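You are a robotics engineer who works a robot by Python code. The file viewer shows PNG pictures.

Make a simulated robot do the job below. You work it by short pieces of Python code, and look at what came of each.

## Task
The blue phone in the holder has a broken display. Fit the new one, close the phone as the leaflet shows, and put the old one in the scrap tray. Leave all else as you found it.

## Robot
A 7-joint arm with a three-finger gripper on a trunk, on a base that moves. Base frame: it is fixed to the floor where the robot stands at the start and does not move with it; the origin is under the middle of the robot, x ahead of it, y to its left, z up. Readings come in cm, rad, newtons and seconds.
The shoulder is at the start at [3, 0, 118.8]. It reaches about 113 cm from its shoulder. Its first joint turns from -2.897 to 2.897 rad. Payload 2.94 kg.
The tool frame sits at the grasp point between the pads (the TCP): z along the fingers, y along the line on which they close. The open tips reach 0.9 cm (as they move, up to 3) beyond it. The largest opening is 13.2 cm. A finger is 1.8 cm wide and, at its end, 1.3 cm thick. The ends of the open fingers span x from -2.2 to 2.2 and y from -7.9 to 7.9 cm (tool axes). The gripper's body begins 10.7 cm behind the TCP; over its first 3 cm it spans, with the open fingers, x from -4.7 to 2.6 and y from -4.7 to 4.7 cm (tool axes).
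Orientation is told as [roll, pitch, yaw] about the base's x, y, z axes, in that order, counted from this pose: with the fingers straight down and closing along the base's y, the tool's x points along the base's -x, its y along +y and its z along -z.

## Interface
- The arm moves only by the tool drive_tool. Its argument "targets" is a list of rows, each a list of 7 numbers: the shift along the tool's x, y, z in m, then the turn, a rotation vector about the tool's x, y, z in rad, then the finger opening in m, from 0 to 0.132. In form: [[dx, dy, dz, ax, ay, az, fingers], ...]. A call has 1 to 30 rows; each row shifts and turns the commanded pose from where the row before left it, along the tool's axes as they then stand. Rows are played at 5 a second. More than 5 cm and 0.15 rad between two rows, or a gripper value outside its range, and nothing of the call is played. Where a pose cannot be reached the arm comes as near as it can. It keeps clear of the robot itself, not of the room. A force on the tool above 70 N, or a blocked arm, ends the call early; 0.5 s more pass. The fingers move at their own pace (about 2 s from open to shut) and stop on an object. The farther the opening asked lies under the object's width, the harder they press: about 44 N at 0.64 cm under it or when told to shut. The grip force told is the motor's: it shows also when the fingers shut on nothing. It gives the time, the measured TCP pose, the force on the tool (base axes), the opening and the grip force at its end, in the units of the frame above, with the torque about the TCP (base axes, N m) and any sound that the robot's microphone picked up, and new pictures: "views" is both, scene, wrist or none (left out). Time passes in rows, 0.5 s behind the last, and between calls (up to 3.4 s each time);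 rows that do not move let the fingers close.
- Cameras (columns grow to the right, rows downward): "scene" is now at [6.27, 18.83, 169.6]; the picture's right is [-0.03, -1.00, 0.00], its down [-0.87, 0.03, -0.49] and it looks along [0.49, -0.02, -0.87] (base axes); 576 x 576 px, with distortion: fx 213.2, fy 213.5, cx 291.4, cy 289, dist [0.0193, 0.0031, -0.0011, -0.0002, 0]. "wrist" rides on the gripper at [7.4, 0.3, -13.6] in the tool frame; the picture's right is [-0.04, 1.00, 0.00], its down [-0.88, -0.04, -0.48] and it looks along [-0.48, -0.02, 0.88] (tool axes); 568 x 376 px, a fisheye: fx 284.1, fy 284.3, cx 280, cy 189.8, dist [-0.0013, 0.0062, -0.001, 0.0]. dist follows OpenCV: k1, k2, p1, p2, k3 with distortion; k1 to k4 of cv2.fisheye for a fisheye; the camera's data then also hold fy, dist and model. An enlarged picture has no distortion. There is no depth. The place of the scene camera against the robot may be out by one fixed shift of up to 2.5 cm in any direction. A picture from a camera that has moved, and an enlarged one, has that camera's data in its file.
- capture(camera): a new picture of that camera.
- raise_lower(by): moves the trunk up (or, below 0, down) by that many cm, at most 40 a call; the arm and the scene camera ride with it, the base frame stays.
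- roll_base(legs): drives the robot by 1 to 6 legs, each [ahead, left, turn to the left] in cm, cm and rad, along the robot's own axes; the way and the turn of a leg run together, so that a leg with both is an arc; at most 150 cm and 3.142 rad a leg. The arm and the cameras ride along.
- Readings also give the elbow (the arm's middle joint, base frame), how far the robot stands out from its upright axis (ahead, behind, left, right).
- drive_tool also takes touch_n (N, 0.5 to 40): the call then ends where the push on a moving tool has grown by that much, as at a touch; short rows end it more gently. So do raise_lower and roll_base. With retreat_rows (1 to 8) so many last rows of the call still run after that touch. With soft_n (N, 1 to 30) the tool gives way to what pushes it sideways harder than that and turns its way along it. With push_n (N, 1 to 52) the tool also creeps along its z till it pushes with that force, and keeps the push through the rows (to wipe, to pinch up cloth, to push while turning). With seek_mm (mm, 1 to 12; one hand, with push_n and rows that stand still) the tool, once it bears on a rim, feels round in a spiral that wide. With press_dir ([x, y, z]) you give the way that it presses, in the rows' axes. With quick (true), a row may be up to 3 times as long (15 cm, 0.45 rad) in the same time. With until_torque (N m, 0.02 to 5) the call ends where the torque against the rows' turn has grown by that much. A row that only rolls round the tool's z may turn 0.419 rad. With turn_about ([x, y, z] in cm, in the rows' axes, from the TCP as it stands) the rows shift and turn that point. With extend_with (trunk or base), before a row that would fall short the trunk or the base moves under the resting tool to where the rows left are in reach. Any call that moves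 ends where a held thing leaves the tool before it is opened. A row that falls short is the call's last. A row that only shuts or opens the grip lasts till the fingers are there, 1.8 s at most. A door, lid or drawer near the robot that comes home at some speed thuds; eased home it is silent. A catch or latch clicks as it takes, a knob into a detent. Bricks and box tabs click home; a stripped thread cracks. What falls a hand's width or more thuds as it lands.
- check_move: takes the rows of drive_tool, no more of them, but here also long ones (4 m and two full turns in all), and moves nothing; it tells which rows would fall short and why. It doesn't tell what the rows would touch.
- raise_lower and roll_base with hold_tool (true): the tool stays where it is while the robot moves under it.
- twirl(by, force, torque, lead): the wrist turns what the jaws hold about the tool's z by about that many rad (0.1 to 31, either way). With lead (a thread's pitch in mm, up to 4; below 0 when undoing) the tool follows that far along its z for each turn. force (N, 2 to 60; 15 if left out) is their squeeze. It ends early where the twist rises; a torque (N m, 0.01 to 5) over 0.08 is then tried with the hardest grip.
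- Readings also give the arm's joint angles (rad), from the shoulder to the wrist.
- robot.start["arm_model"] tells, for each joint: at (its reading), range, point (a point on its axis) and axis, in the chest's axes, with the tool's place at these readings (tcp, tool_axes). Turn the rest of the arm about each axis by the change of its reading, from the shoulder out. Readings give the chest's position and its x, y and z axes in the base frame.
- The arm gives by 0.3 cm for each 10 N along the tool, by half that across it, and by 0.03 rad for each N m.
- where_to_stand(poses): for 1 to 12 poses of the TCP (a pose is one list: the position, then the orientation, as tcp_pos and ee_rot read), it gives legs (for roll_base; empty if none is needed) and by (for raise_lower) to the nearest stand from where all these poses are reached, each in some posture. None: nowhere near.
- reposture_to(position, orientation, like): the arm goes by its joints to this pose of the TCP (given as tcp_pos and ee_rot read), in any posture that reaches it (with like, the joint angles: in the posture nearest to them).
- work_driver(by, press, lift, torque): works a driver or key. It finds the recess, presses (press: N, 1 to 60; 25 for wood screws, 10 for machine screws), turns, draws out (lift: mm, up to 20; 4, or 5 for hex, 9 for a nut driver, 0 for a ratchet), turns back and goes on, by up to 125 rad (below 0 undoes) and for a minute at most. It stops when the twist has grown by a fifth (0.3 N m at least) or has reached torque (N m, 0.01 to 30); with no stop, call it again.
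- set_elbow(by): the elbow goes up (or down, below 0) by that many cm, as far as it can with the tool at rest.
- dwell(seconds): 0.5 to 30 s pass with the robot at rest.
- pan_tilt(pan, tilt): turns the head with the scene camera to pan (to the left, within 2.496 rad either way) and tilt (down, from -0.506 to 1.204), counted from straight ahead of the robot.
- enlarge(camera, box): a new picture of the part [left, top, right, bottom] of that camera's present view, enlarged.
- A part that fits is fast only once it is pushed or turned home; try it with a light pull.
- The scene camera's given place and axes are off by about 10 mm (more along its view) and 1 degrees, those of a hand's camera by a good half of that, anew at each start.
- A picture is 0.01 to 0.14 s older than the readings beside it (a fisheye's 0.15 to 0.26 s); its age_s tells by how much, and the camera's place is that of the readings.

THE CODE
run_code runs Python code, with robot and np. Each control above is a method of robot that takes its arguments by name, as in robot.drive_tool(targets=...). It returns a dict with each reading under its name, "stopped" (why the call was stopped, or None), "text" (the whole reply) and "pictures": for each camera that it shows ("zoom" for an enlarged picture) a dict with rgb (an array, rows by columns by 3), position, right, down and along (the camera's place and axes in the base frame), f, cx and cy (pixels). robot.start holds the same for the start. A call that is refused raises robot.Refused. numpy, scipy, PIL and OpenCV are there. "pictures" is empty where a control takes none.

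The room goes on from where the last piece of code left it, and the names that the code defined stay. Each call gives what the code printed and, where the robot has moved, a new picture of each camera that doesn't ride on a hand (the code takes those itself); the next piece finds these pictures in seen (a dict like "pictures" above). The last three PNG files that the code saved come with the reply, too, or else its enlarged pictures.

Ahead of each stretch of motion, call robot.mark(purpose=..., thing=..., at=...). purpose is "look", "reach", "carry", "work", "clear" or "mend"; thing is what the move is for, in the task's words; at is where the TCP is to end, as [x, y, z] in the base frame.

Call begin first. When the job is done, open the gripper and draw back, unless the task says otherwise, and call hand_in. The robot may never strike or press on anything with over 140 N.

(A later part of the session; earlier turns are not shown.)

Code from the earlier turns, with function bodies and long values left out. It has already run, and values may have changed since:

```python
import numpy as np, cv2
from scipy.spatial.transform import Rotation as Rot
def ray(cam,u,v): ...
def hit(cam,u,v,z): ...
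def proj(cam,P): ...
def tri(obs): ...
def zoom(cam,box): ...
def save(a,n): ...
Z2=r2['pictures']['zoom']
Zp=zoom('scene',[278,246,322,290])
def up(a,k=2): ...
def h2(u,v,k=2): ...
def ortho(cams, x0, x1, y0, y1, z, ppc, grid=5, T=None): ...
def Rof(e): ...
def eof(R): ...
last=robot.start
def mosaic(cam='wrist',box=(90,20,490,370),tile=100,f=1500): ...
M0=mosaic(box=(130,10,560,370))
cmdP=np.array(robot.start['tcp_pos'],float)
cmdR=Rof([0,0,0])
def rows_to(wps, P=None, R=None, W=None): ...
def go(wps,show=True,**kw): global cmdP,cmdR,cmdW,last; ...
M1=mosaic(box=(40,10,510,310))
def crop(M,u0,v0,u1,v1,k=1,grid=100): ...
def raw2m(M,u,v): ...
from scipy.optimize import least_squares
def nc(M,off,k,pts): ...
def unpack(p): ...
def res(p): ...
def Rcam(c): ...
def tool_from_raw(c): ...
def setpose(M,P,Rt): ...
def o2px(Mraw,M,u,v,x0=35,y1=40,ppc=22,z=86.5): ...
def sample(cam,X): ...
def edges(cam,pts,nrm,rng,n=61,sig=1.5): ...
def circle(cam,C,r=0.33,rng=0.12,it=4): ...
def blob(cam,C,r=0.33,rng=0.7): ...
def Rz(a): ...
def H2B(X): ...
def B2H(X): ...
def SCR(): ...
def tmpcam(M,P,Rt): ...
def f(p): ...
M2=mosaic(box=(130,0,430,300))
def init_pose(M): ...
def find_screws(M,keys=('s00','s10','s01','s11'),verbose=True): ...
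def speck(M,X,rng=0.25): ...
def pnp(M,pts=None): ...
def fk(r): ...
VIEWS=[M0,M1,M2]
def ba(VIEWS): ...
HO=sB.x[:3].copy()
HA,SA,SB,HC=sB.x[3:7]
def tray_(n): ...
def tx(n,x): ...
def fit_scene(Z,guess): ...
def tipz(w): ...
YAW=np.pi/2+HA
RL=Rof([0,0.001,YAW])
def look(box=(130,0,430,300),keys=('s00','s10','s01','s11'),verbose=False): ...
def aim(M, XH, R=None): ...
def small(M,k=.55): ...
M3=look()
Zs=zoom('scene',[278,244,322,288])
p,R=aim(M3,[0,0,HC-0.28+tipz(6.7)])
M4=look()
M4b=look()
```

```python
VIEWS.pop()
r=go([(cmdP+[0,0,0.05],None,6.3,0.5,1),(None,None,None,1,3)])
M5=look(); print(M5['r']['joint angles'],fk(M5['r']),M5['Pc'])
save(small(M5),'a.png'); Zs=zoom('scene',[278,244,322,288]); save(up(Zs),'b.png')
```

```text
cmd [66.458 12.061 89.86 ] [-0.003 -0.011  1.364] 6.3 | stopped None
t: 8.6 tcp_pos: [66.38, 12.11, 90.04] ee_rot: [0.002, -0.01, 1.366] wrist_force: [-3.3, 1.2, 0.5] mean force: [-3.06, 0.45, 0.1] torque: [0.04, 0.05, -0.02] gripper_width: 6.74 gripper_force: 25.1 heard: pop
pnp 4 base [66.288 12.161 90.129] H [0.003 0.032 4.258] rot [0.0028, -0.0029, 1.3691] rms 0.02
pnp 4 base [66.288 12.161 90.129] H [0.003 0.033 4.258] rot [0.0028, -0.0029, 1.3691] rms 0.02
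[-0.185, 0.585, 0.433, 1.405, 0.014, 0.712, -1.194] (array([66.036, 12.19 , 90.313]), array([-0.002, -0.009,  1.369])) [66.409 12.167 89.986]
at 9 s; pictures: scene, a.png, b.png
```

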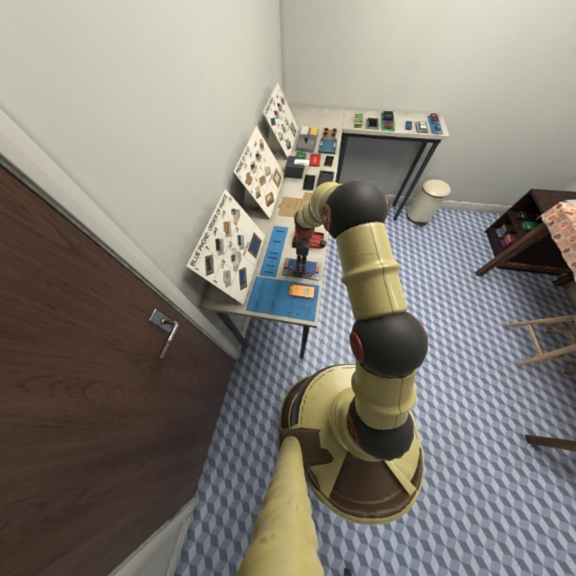

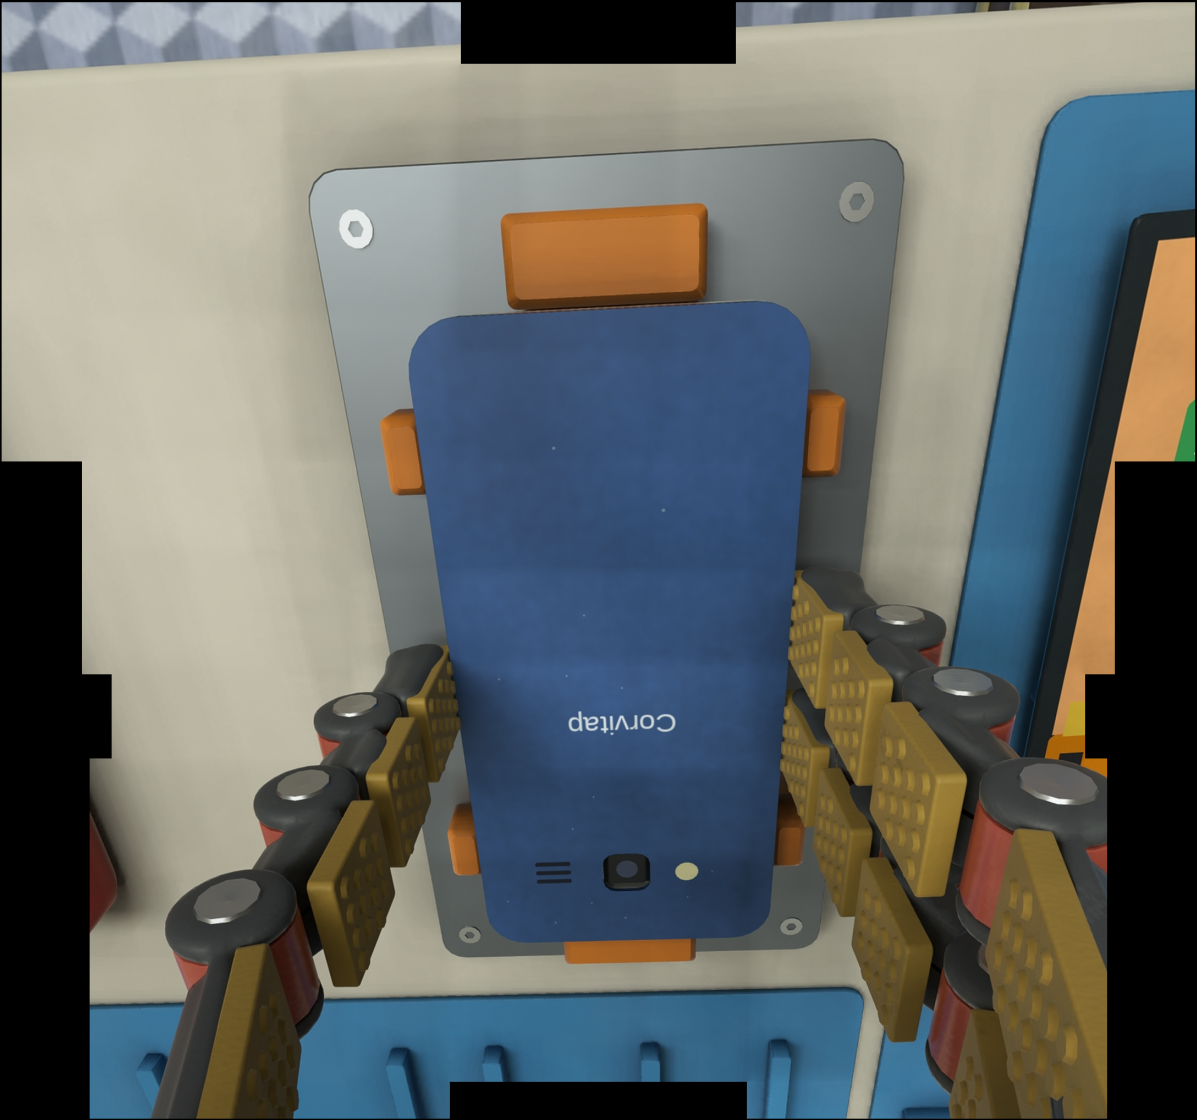

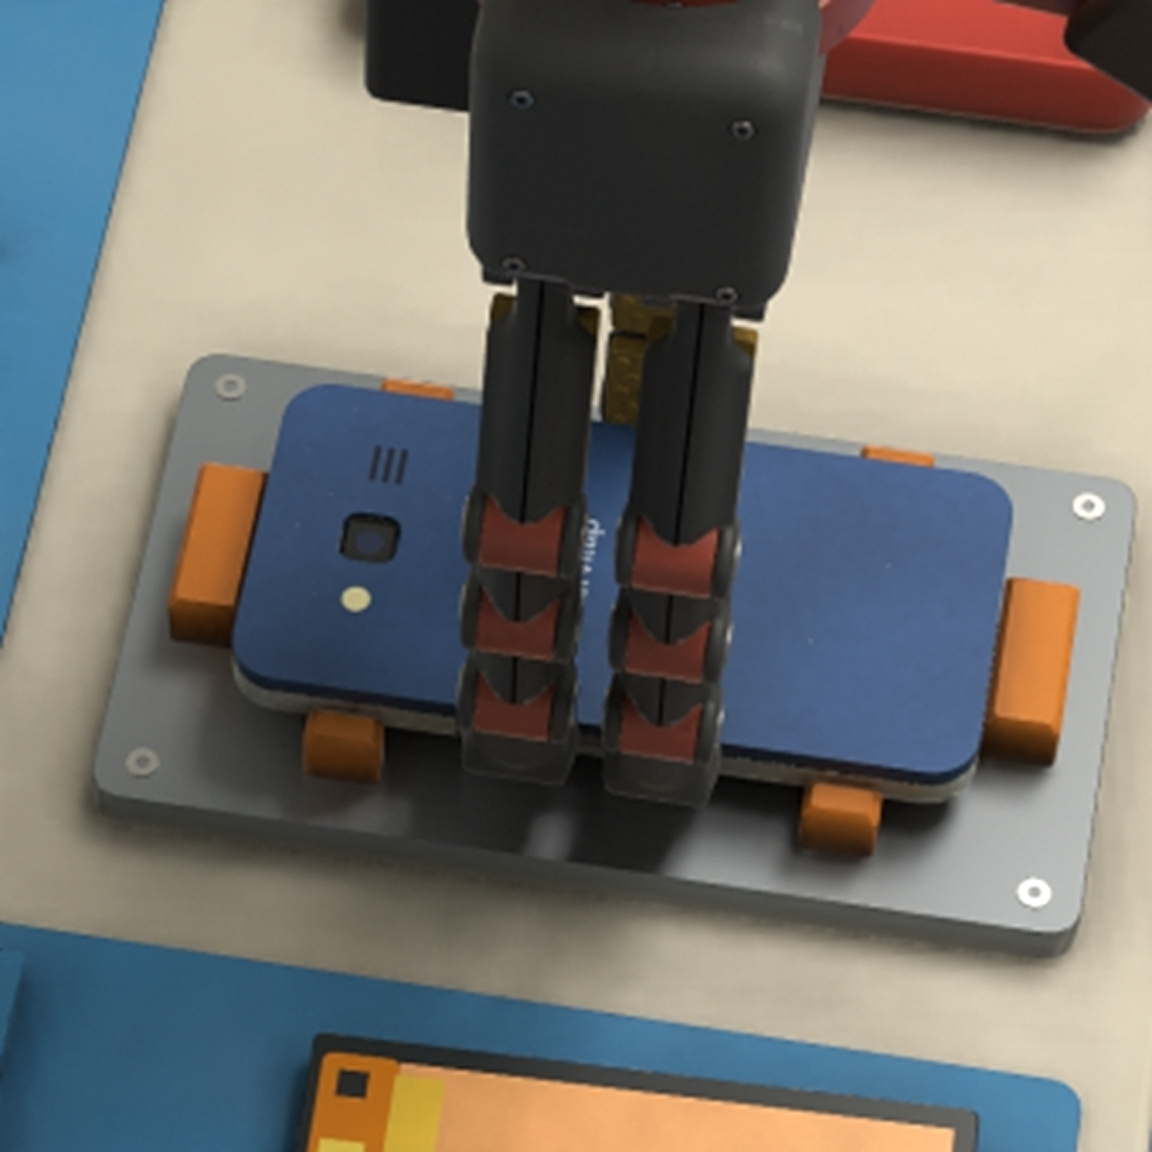

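```python
def still(n=2): return (None,None,None,1,n)
robot.mark(purpose='work',thing='back cover: pull it off the phone',at=[float(cmdP[0]),float(cmdP[1]),float(cmdP[2]+3)])
r=go([(cmdP+[0,0,0.9],None,None,0.15),(cmdP+[0,0,3],None,None,0.5),still(1)],touch_n=25)
M6=look(keys=('s00','s10'))
save(small(M6),'a.png'); Zs=zoom('scene',[278,244,322,288]); save(up(Zs),'b.png')
```

```text
cmd [66.458 12.061 92.86 ] [-0.003 -0.011  1.364] 6.3 | stopped None
t: 11.2 tcp_pos: [66.5, 12.08, 93.28] ee_rot: [0.001, -0.009, 1.366] wrist_force: [-0.5, -0.8, 0.4] torque: [0.01, -0.01, 0.02] gripper_width: 6.74 gripper_force: 25.2
pnp 2 base [66.394 12.052 93.138] H [ 0.13  -0.052  7.268] rot [0.0011, -0.009, 1.3692] rms 0.0
pnp 2 base [66.394 12.052 93.138] H [ 0.13  -0.052  7.268] rot [0.0011, -0.009, 1.3692] rms 0.0
at 11 s; pictures: scene, a.png, b.png
```

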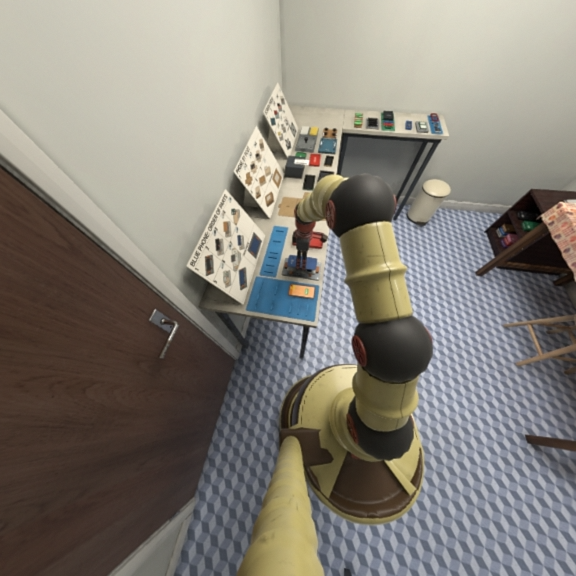

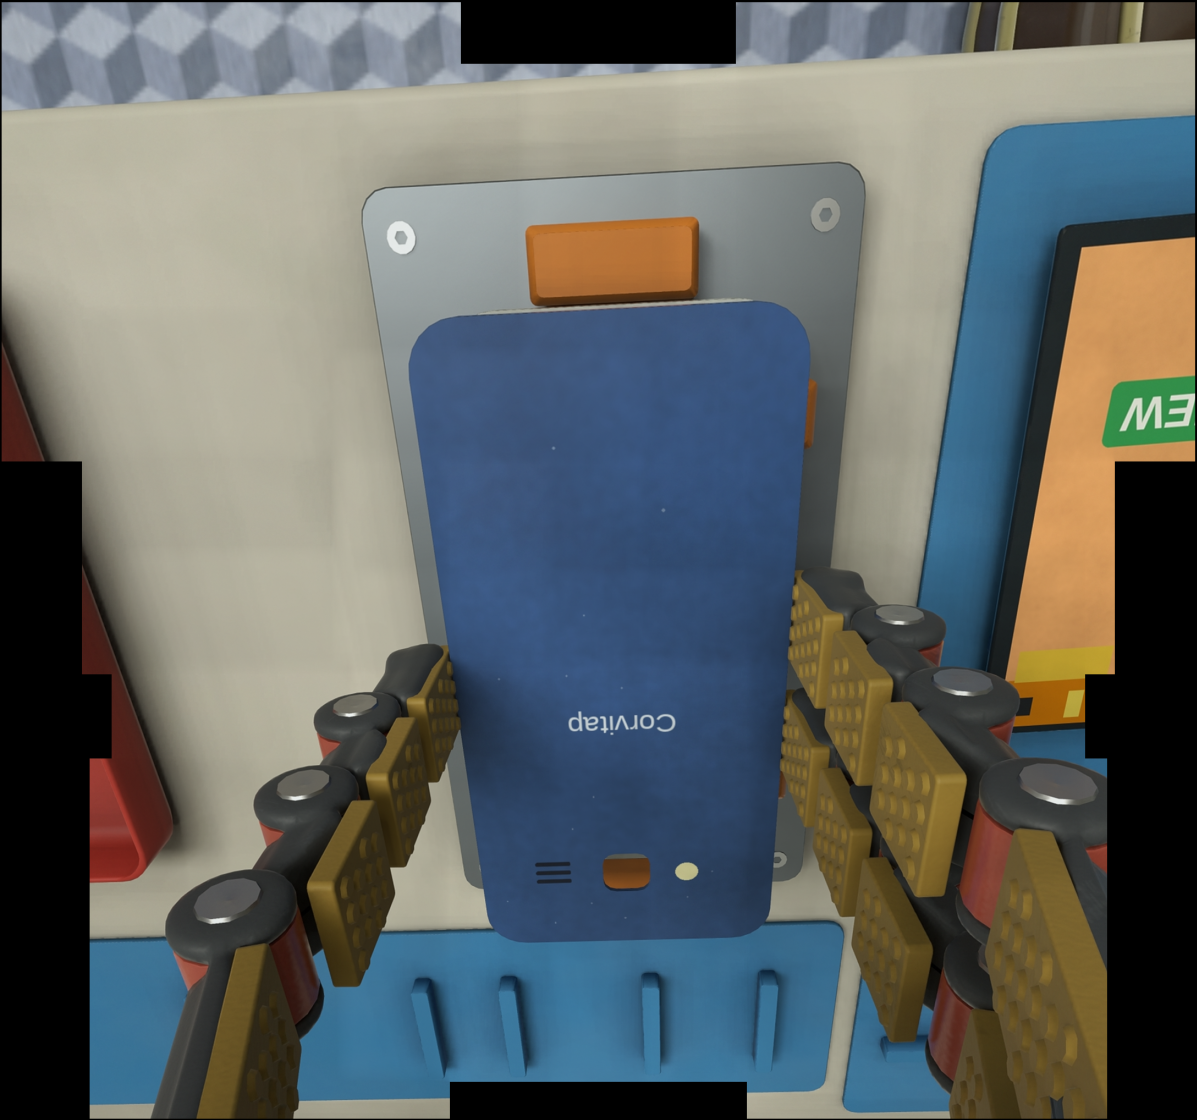

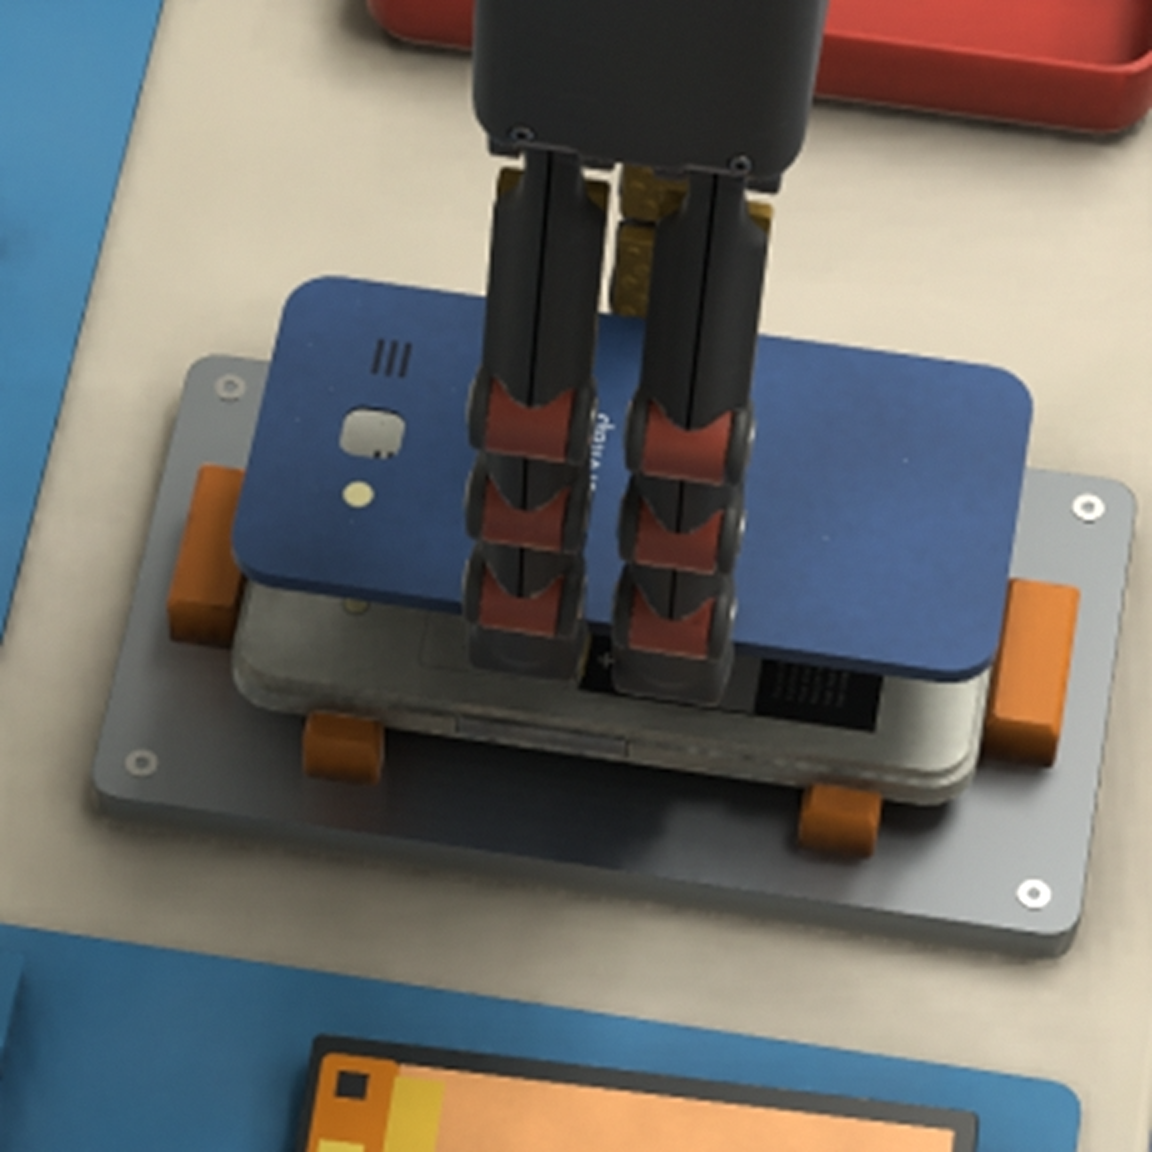

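```python
def orthoH(M,u0,u1,v0,v1,z,ppc,grid=1): return ortho(M,u0,u1,v0,v1,HO[2]+z,ppc,grid,(HO[:2],HA))
Cs0=fit_scene(Zp,{'s00':h2(1026,836),'s10':h2(1080,450),'s01':h2(136,707),'s11':h2(224,331),'fl':h2(349,545)})
def like(Z,C): c=dict(Z); c.update({k:C[k] for k in('position','right','down','along')}); return c
Z2c=like(Z2,Cs0)
save(orthoH(M0,-28,-4,-11,24,0.0,36),'a.png')
save(orthoH(M1,-28,26,-11,24,0.0,26),'b.png')
save(orthoH(Z2c,-28,26,-11,24,0.0,26),'c.png')
```

```text
[ 0.042 -0.685  2.331  0.008  0.003  0.004] [ 0.039 -0.003 -0.001  0.036  0.053 -0.01  -0.023  0.004 -0.069 -0.027]
at 11 s; pictures: a.png, b.png, c.png
```

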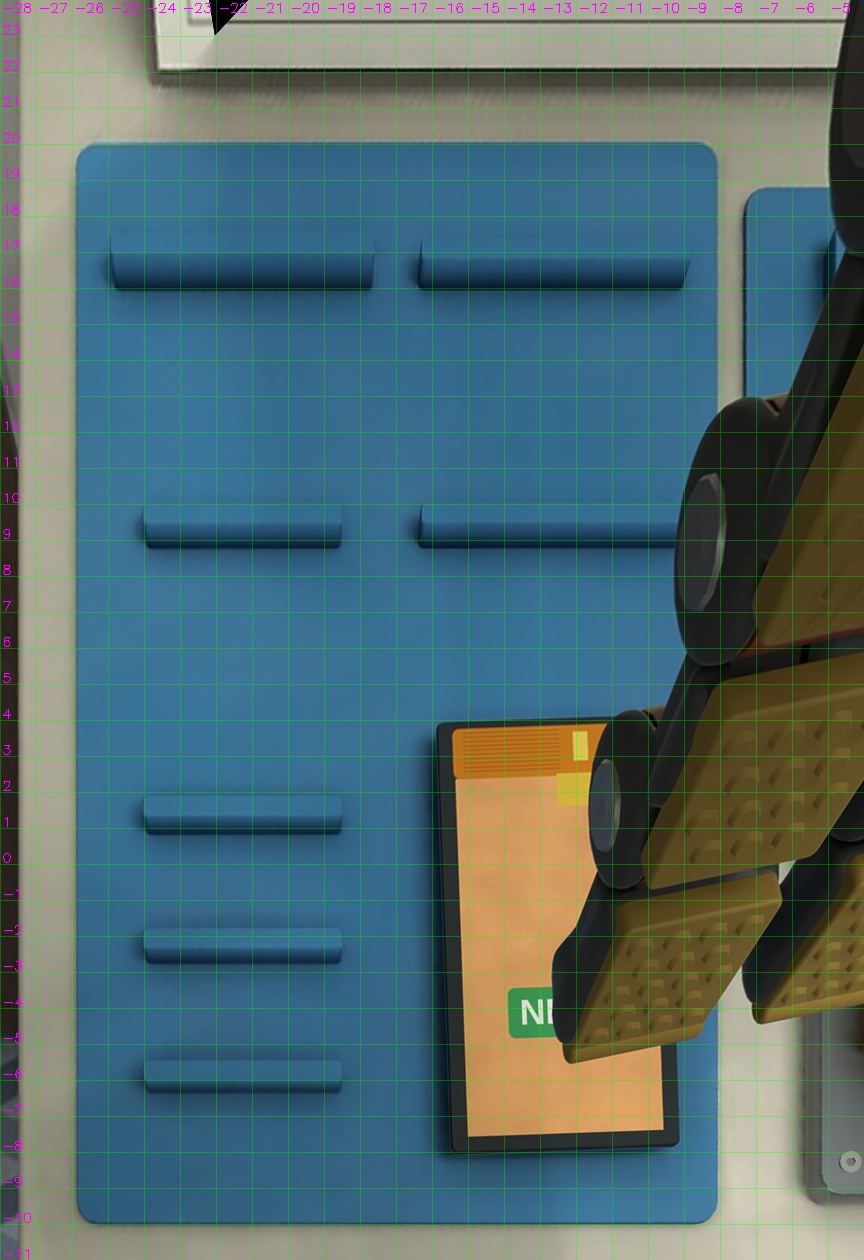

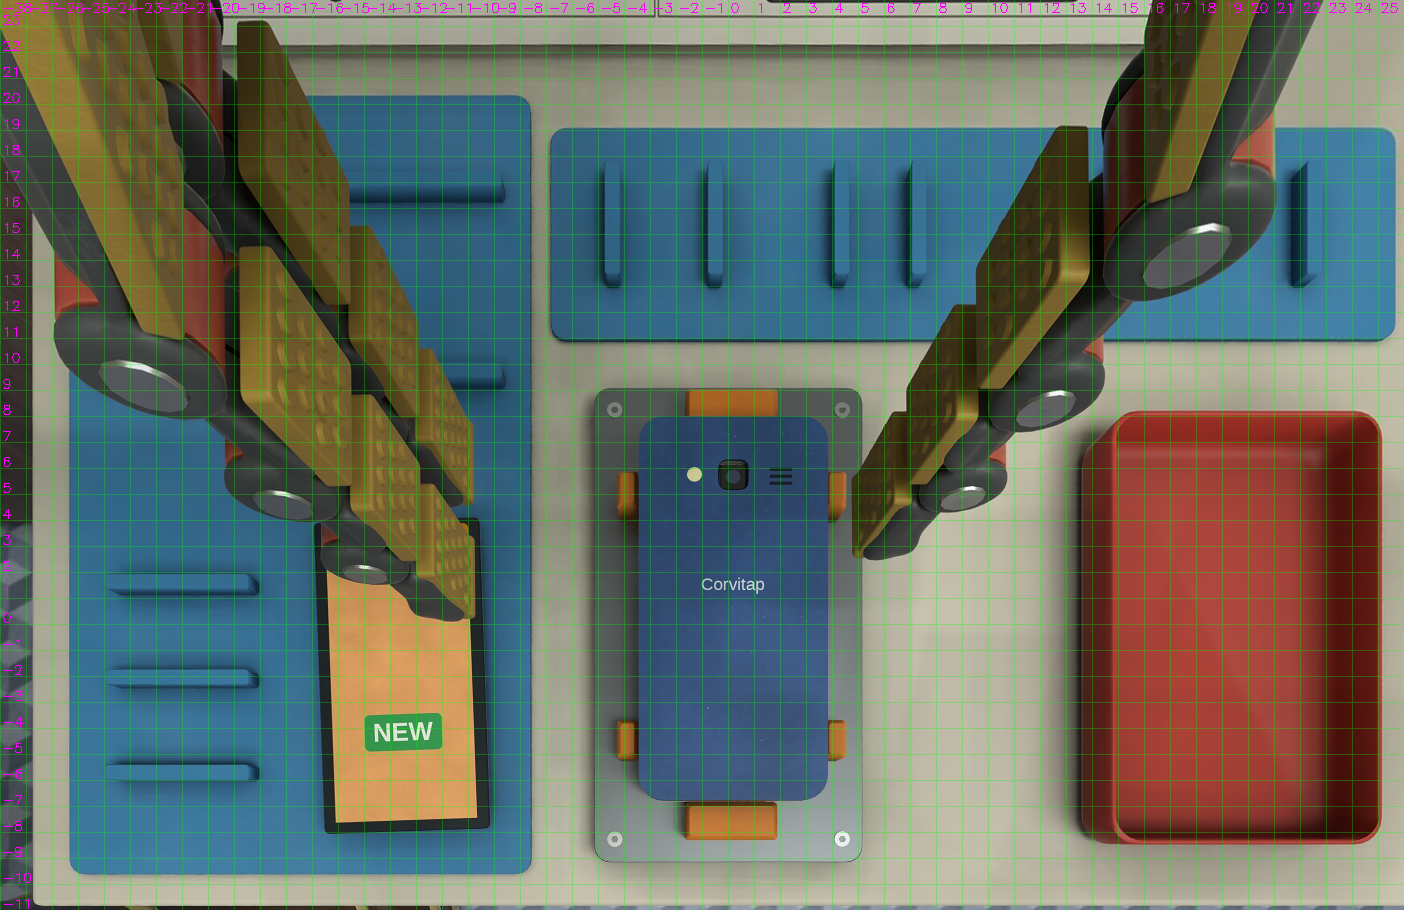

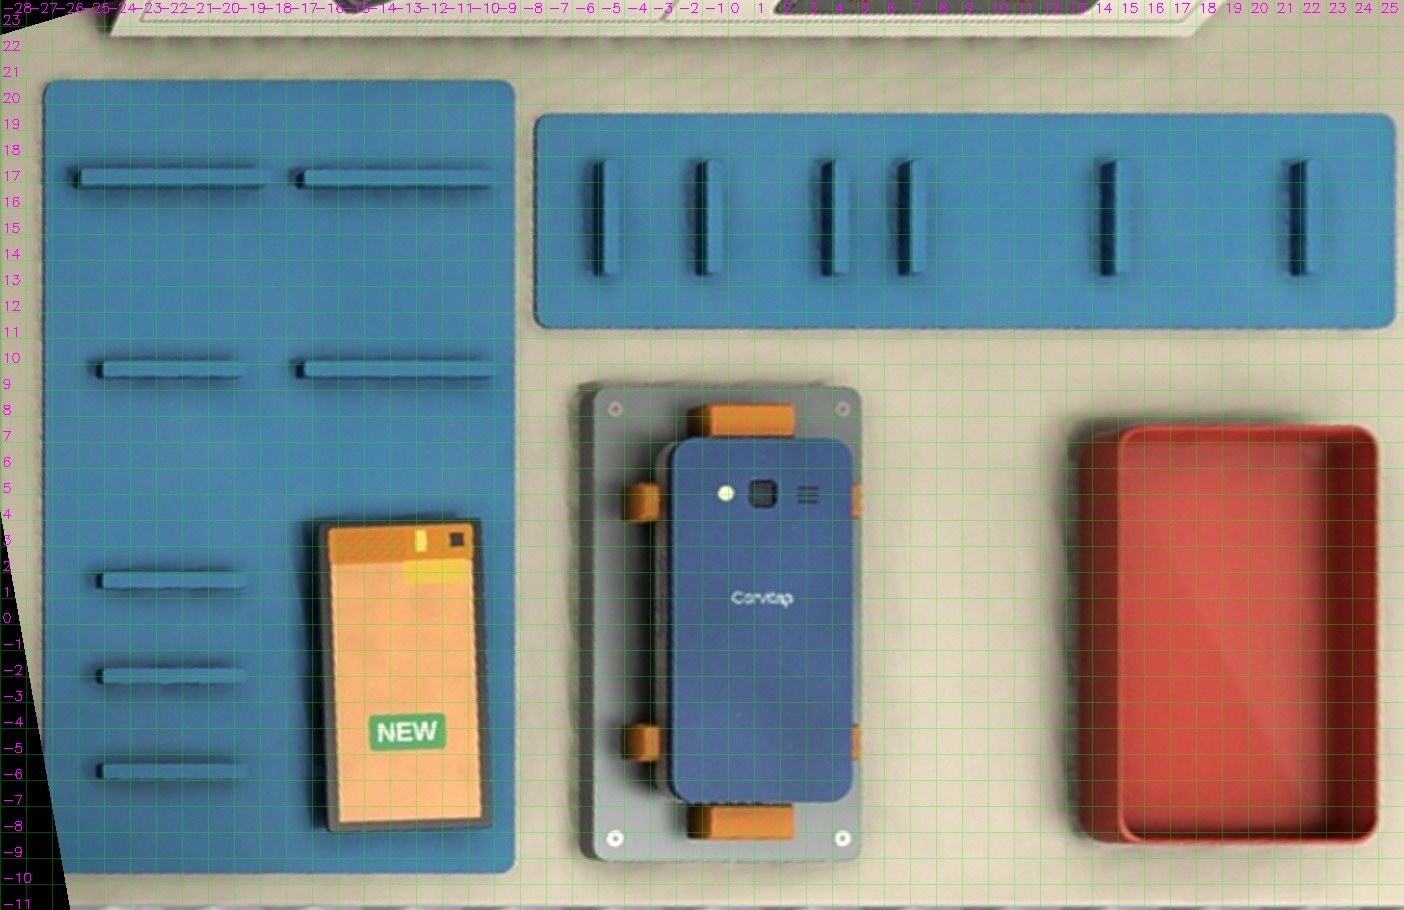

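```python
GR={'cover':(B2H(M5['P']),M5['R'].copy())}
OFFP=M5['cmdP']-M5['P']; RC=Rof([-0.003,-0.006,1.362])
def cH(X): return H2B(X)+OFFP
def curve(pts,step=2.5,R=None,w=None,P0=None,ease=True):
    # smooth (Bezier) way through control points (command frame) as one-row waypoints
    from math import comb
    C=np.array([cmdP if P0 is None else P0]+list(pts),float); n=len(C)-1; t=np.linspace(0,1,400)
    B=sum(comb(n,i)*((1-t)**(n-i)*t**i)[:,None]*C[i] for i in range(n+1)); s=np.r_[0,np.cumsum(np.linalg.norm(np.diff(B,axis=0),axis=1))]
    rv=np.zeros(3) if R is None else Rot.from_matrix(cmdR.T@R).as_rotvec()
    N=int(max(2,np.ceil(1.3*s[-1]/step),np.ceil(1.35*np.linalg.norm(rv)/0.13))); x=np.arange(1,N+1)/N
    e=0.4*x+0.6*(3*x*x-2*x**3) if ease else x
    return [(np.array([np.interp(k*s[-1],s,B[:,j]) for j in range(3)]),cmdR@Rot.from_rotvec(rv*k).as_matrix(),w,5) for k in e]
COV=np.array([-12.62,13.5,2.74])
robot.mark(purpose='carry',thing='back cover to the ribs of the mat',at=cH(COV).tolist())
r=go(curve([cH([-6,6.5,7.6]),cH(COV+[0,0,4.5]),cH(COV+[0,0,0.7])],3,RC)+[still(1)])
M7=look(box=(30,0,500,330),keys=('s01',),verbose=True)
print(B2H(M7['P']),eof(M7['R']))
save(small(M7,.33),'a.png'); Zs7=zoom('scene',[278,244,322,288]); save(up(Zs7),'b.png'); Zs7b=zoom('scene',[245,262,289,306]); save(up(Zs7b),'c.png')
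```

```text
cmd [56.839 27.815 89.042] [-0.003 -0.006  1.362] 6.3 | stopped None
t: 13.6 tcp_pos: [56.9, 27.9, 89.32] ee_rot: [0.002, -0.01, 1.366] wrist_force: [-1.1, -0.5, -0.8] torque: [0.01, -0.03, 0.0] gripper_width: 6.74 gripper_force: 24.8
s01 [-4.361  8.437  0.   ] 0.292 0.0019 True
[-12.343  13.577   3.429] [ 0.003 -0.009  1.367]
at 14 s; pictures: scene, a.png, b.png, c.png
```

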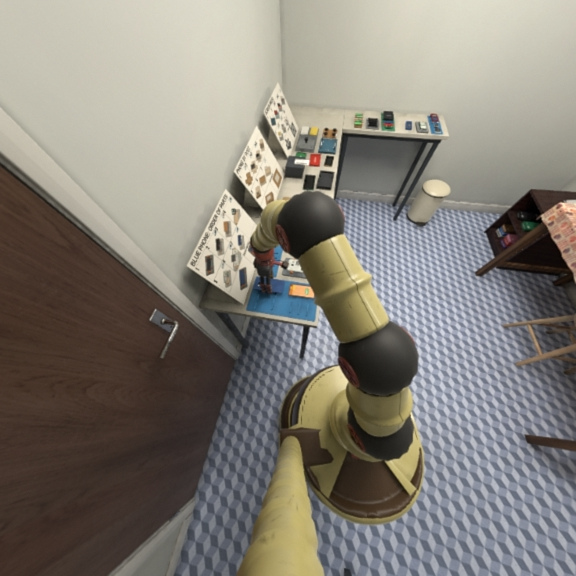

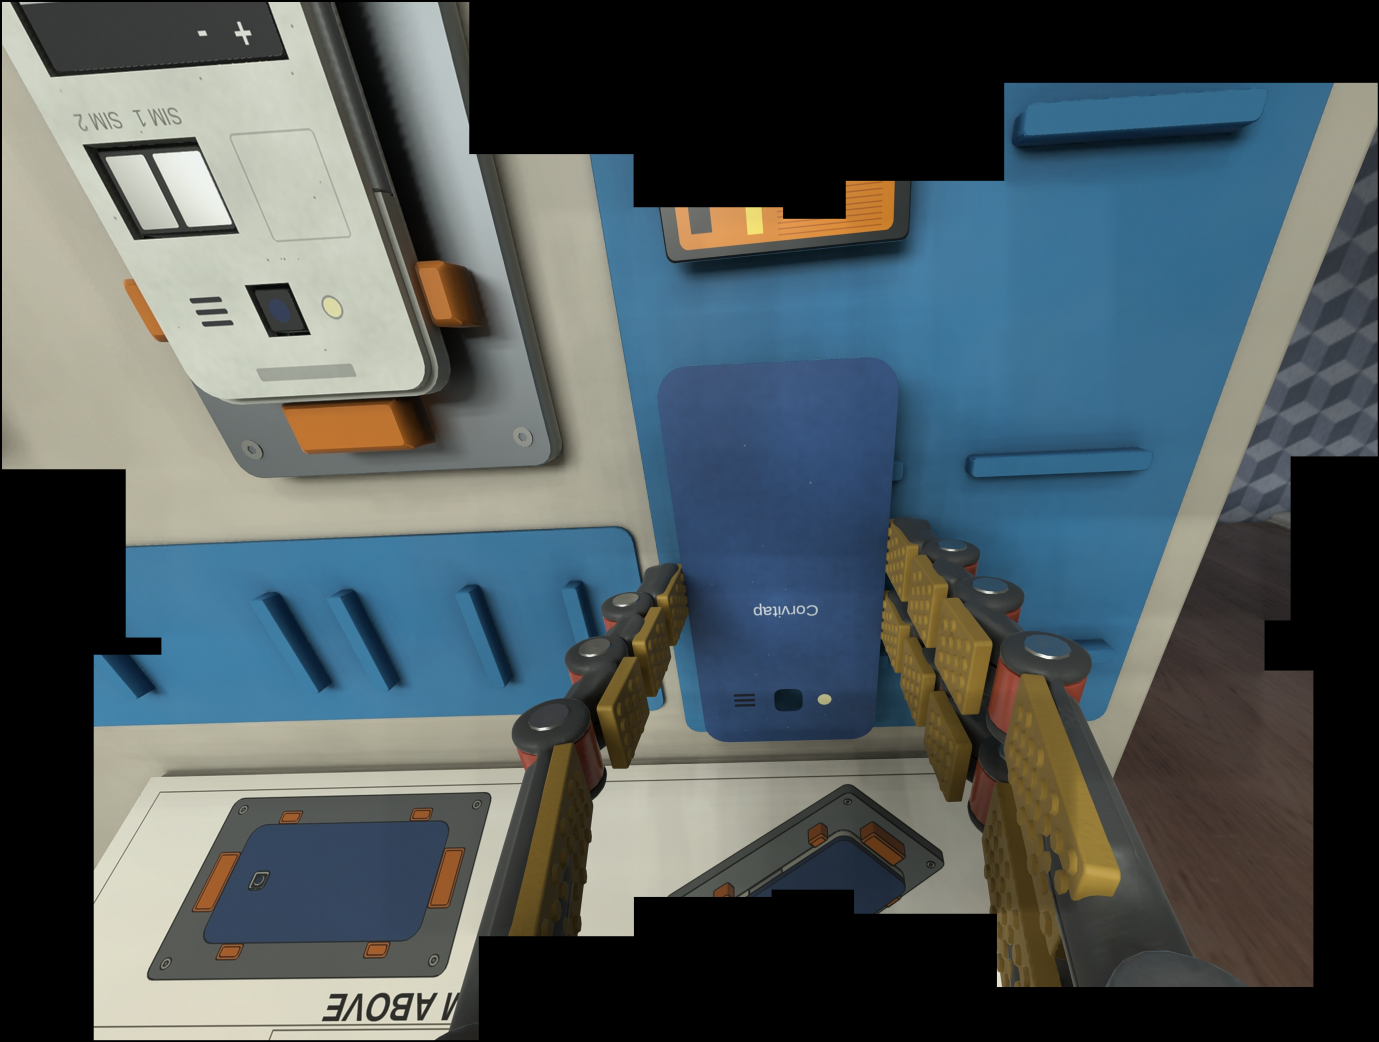

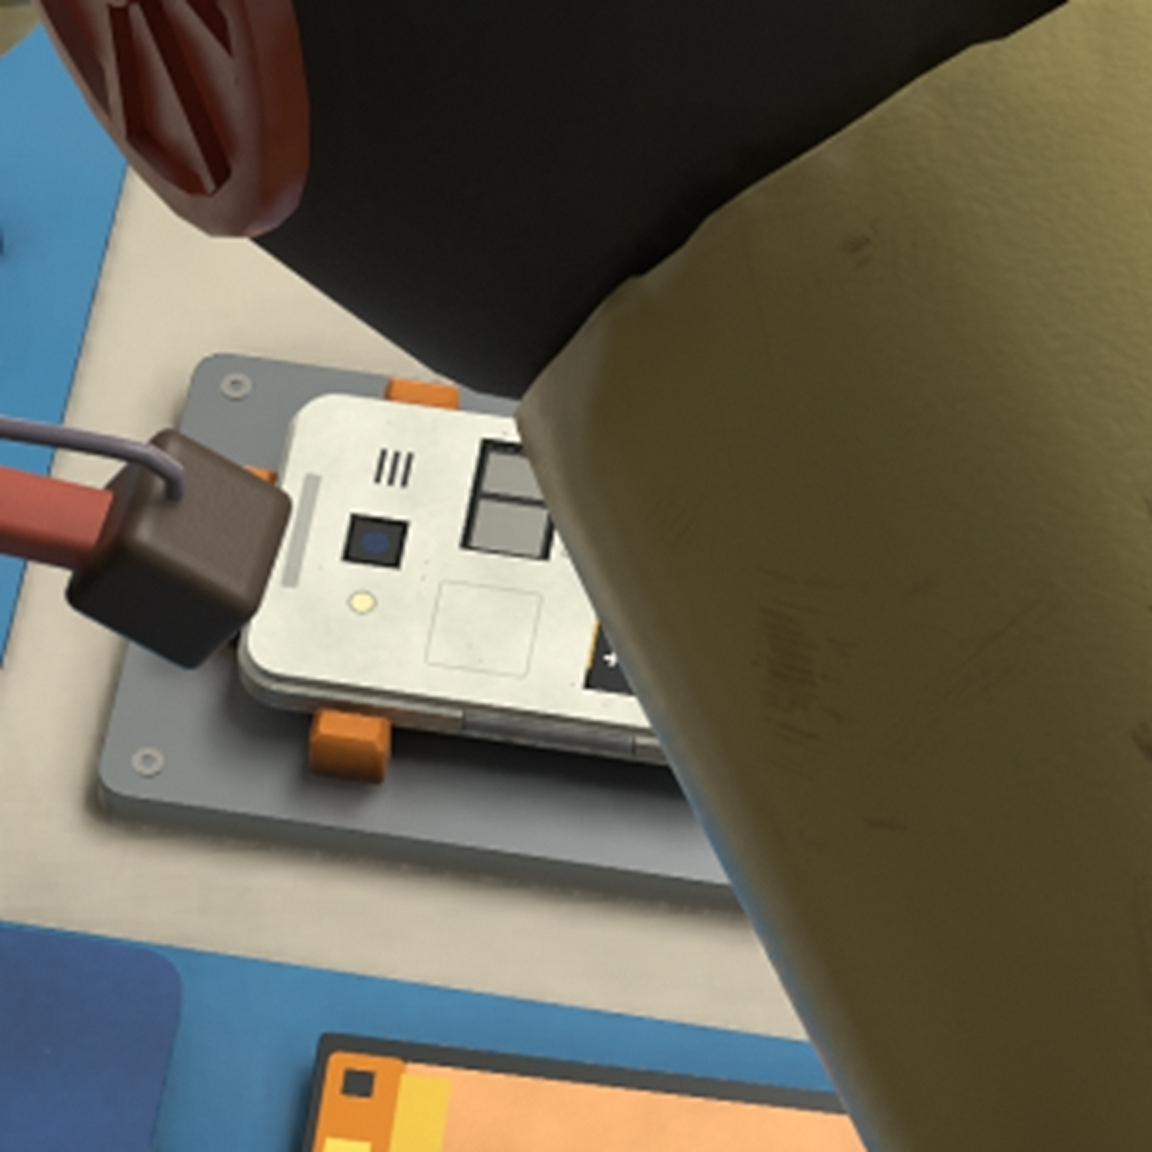

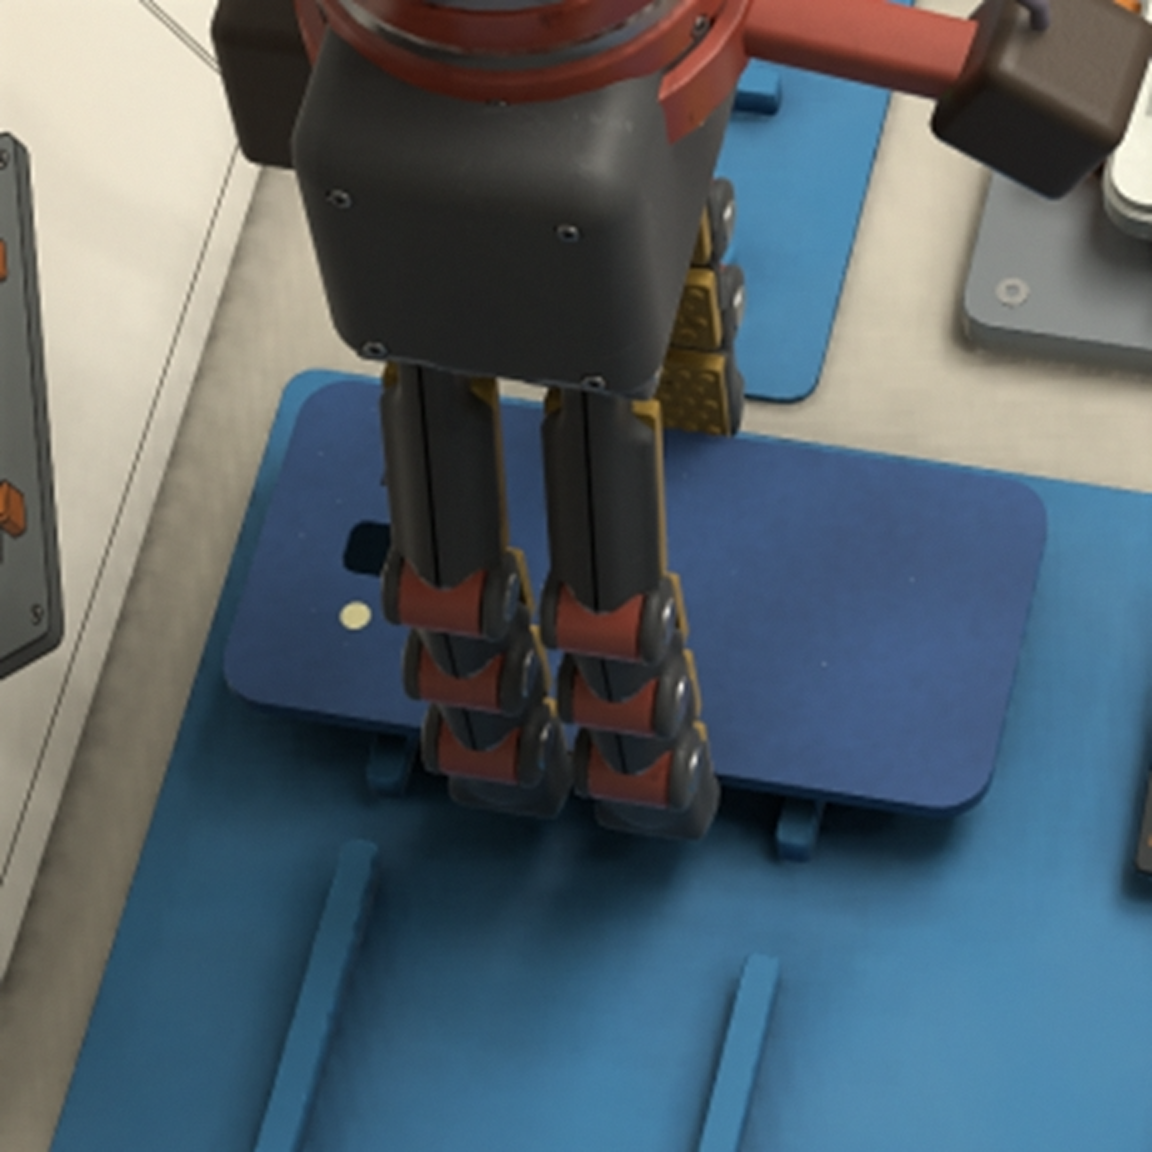

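```python
def match(ref,M,XH,rad=0.7,rng=0.45,ppc=60,XH2=None):
    XH2=XH if XH2 is None else XH2
    n=int(rad*ppc); m=int((rad+rng)*ppc)
    def patch(C,X,n):
        g=np.arange(-n,n+1)/ppc; U,V=np.meshgrid(g,-g); return sample(C,H2B(np.stack([X[0]+U,X[1]+V,X[2]+0*U],-1))).astype('f4')
    a=patch(ref,XH,n); b=patch(M,XH2,m)
    s=cv2.matchTemplate(b,a,cv2.TM_CCOEFF_NORMED); v,u=np.array(np.unravel_index(s[1:-1,1:-1].argmax(),s[1:-1,1:-1].shape))+1
    du=.5*(s[v,u-1]-s[v,u+1])/(s[v,u-1]-2*s[v,u]+s[v,u+1]-1e-12); dv=.5*(s[v-1,u]-s[v+1,u])/(s[v-1,u]-2*s[v,u]+s[v+1,u]-1e-12)
    X=np.array([XH2[0]+(u+du-(m-n))/ppc,XH2[1]-(v+dv-(m-n))/ppc,XH2[2]]); return X,float(s[v,u])
def tri_lm(ref,others,XH,rad=0.7,rng=0.45):
    XH=np.array(XH,float)
    for it in range(2):
        ob=[(ref,*proj(ref,H2B(XH))[0])]; sc=[]
        for M in others:
            X,s=match(ref,M,XH,rad,rng); sc.append(round(s,3)); ob.append((M,*proj(M,H2B(X))[0]))
        P,e=tri(ob); XH=B2H(P)
    print(XH,np.round(e,3),sc); return XH
M6['ft']={}; find_screws(M6,('s00','s10'),False)
LM={}
LM['m_fr']=(tri_lm(M1,[M0,M2,M5],[-8.1,-9.4,-0.65]),M2)
LM['m2_fl']=(tri_lm(M1,[M2,M5],[-6.8,11.7,-0.65]),M1)
LM['m_br']=(tri_lm(M1,[M0],[-8.1,20.6,-0.65]),M1)
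LM['m2_bl']=(tri_lm(M1,[M0],[-6.8,19.4,-0.65]),M1)
LM['m_fl']=(tri_lm(M1,[M0],[-25.6,-9.4,-0.65]),M0)
LM['m2_br']=(tri_lm(M1,[M0],[26,19.4,-0.65]),M1)
LM['d_00']=(tri_lm(M1,[M0,M2],[-15.05,-7.55,0.15],0.3),M1)
LM['d_10']=(tri_lm(M1,[M0,M2],[-9.65,-7.4,0.15],0.3),M2)
def add_lm(M,keys,thr=0.9):
    M.setdefault('ft',{})
    for k in keys:
        X,s=match(LM[k][1],M,LM[k][0],LM[k][2] if len(LM[k])>2 else (0.3 if k[0]=='d' else 0.7)); print(k,X-LM[k][0],round(s,3))
        if s>thr: M['ft'][k]=proj(M,H2B(X))[0]
def pnp(M,pts=None):
    pts=pts or {**SCR(),**{k:v[0] for k,v in LM.items()}}
    kk=[k for k in M['ft'] if k in pts]
    def f(p):
        c=tmpcam(M,p[:3],Rof(p[3:6])); return np.r_[np.concatenate([(proj(c,H2B(pts[k]))[0]-M['ft'][k])/(0.2 if k[0] in 'sk' else 1.0) for k in kk]),(p[3:6]-(M['rot']+eof(M['Rc']))/2-[0,0.003,0])/0.005]
    s=least_squares(f,np.r_[M['P'],eof(M['R'])]); setpose(M,s.x[:3],Rof(s.x[3:]))
    print('pnp',len(kk),'H',B2H(s.x[:3]),'rot',np.round(s.x[3:],4).tolist(),'chi',round(np.sqrt(np.mean(s.fun[:-3]**2)),2),'cmd-vis',M.get('cmdP',0)-M['P'])
add_lm(M6,['m_fr','m2_fl','d_10']); pnp(M6)
LM['d_y']=(tri_lm(M6,[M0],[-11.9,3.2,0.15],0.45),M6,0.45)
find_screws(M7,('s01','s11')); pnp(M7); add_lm(M7,['m2_fl','d_y']); pnp(M7)
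save(orthoH(M7,-26,10,0,22,-0.03,40),'a.png')
```

```text
[-8.141 -9.415 -0.883] [0.006 0.004 0.001 0.001] [0.977, 0.993, 0.99]
[-6.821 12.139 -1.14 ] [0.035 0.064 0.089] [0.988, 0.648]
[-8.134 20.782 -0.824] [0.002 0.002] [0.985]
[-6.822 19.563 -0.826] [0.008 0.008] [0.958]
[-25.752  -9.431  -0.855] [0.014 0.014] [0.975]
[26.133 19.545 -0.778] [0.006 0.006] [0.983]
[-15.246  -7.293   0.325] [0.184 0.196 0.368] [0.971, 0.0]
[-9.656 -7.398  0.138] [0.001 0.001 0.001] [0.998, 0.998]
m_fr [-0.002  0.005  0.   ] 0.997
m2_fl [0.116 0.136 0.   ] 0.681
d_10 [-0.006 -0.001  0.   ] 0.996
pnp 4 H [ 0.125 -0.022  7.232] rot [0.0006, -0.0048, 1.3692] chi 0.1 cmd-vis [ 0.063 -0.022 -0.243]
[-11.919   3.223   0.129] [0.005 0.005] [0.55]
s01 [-4.361  8.437  0.   ] 0.292 0.0019 True
s11 [4.395 8.426 0.   ] 0.294 0.0026 True
pnp 2 H [-12.354  13.396   3.395] rot [0.003, -0.0061, 1.3683] chi 0.01 cmd-vis [-0.069  0.057 -0.223]
m2_fl [ 0.127 -0.089  0.   ] 0.917
d_y [0.01  0.237 0.   ] 0.291
pnp 3 H [-12.479  13.324   3.967] rot [0.0266, -0.0028, 1.3716] chi 1.12 cmd-vis [ 0.069  0.101 -0.795]
at 14 s; pictures: a.png
```

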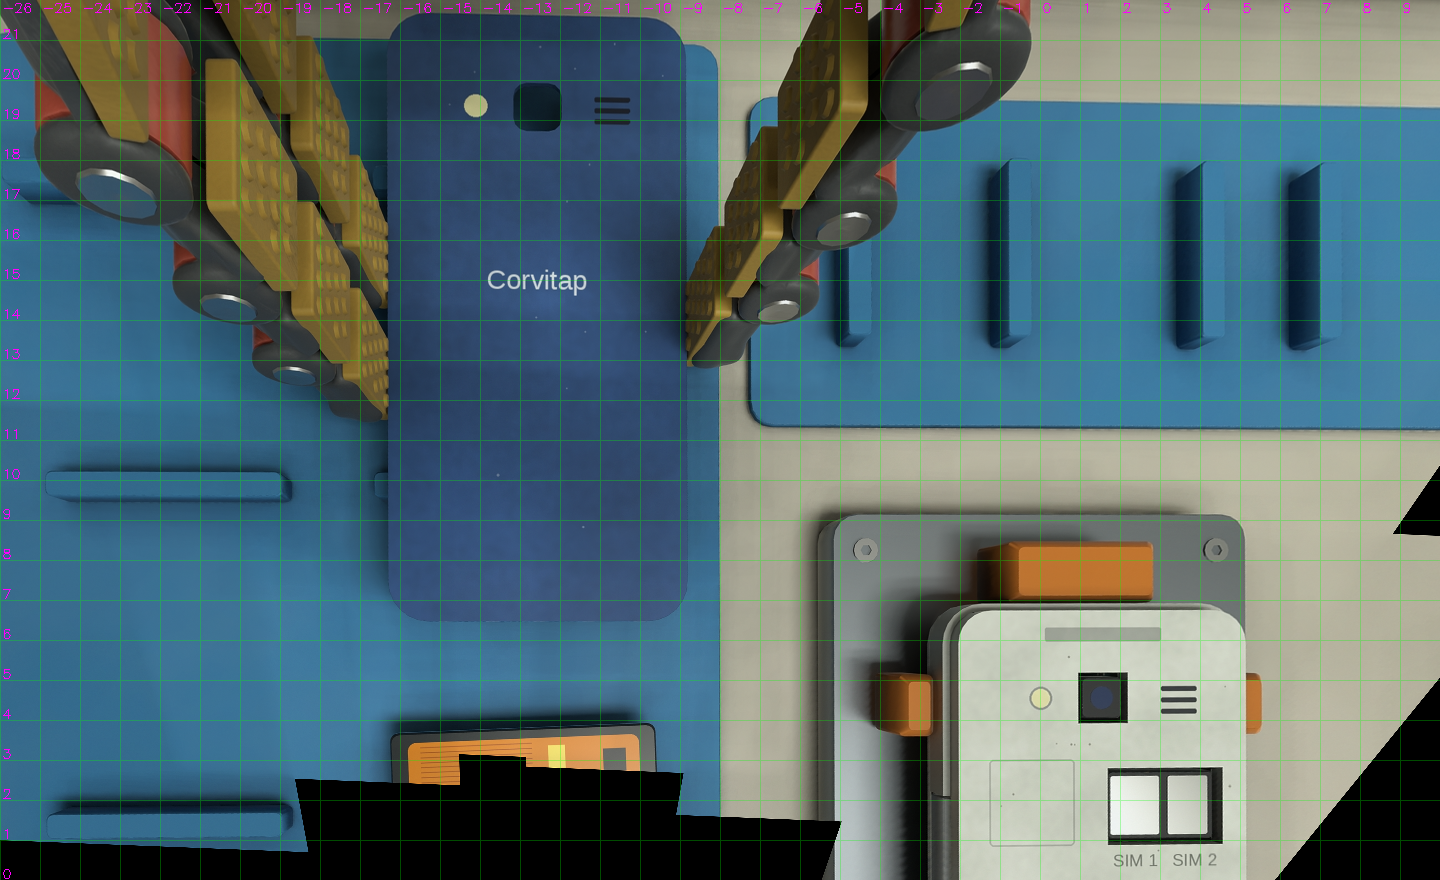

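```python
LM['m2_fl']=(np.array([-6.82,11.8,-0.83]),M1); LM['d_00']=(np.array([-15.05,-7.55,0.138]),M1); LM['d_y']=(np.array([-11.9,3.2,0.138]),M6,0.45)
M7['ft']={}; init_pose(M7); find_screws(M7,('s01','s11'),False); pnp(M7); add_lm(M7,['m2_fl']); pnp(M7)
assert abs(B2H(M7['P'])[2]-3.4)<0.15
p,R=aim(M7,COV+[0,0,-0.05],GR['cover'][1])
r=go([(p,R,None,0.2),still(3)],touch_n=8)
M8=look(box=(30,0,430,260),keys=('s01','s11')); add_lm(M8,['m2_fl']); pnp(M8)
Zs=zoom('scene',[245,262,289,306]); save(up(Zs),'c.png')
```

```text
pnp 2 H [-12.354  13.396   3.395] rot [0.003, -0.0061, 1.3683] chi 0.01 cmd-vis [-0.069  0.057 -0.223]
m2_fl [-0.021  0.035  0.   ] 0.929
pnp 3 H [-12.317  13.423   3.231] rot [-0.0032, -0.0042, 1.3674] chi 0.25 cmd-vis [-0.11   0.037 -0.059]
Traceback (most recent call last):
  File "code26", line 4, in <module>
    assert abs(B2H(M7['P'])[2]-3.4)<0.15
           ^^^^^^^^^^^^^^^^^^^^^^^^^^^^^
AssertionError
at 14 s; pictures: none, as the robot has not moved
```

```python
del M7['ft']['m2_fl']; pnp(M7)
p,R=aim(M7,COV+[0,0,-0.05],GR['cover'][1])
r=go([(p,R,None,0.2),still(3)],touch_n=8)
M8=look(box=(30,0,430,260),keys=('s01','s11'))
Zs=zoom('scene',[245,262,289,306]); save(up(Zs),'c.png')
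```

```text
pnp 2 H [-12.354  13.396   3.395] rot [0.003, -0.0061, 1.3683] chi 0.01 cmd-vis [-0.069  0.057 -0.223]
cmd [56.6   27.972 88.337] [-0.003 -0.003  1.363] 6.3 | stopped None
t: 15.1 tcp_pos: [56.56, 28.16, 88.75] ee_rot: [0.001, -0.009, 1.366] wrist_force: [0.2, 0.2, -1.2] mean force: [0.1, 0.0, -0.01] torque: [-0.01, -0.01, 0.0] gripper_width: 6.74 gripper_force: 25.7
pnp 2 H [-12.719  13.521   2.827] rot [0.0013, -0.006, 1.3697] chi 0.02 cmd-vis [ 0.024  0.016 -0.36 ]
pnp 2 H [-12.719  13.521   2.827] rot [0.0013, -0.006, 1.3697] chi 0.02 cmd-vis [ 0.024  0.016 -0.36 ]
at 15 s; pictures: scene, c.png
```

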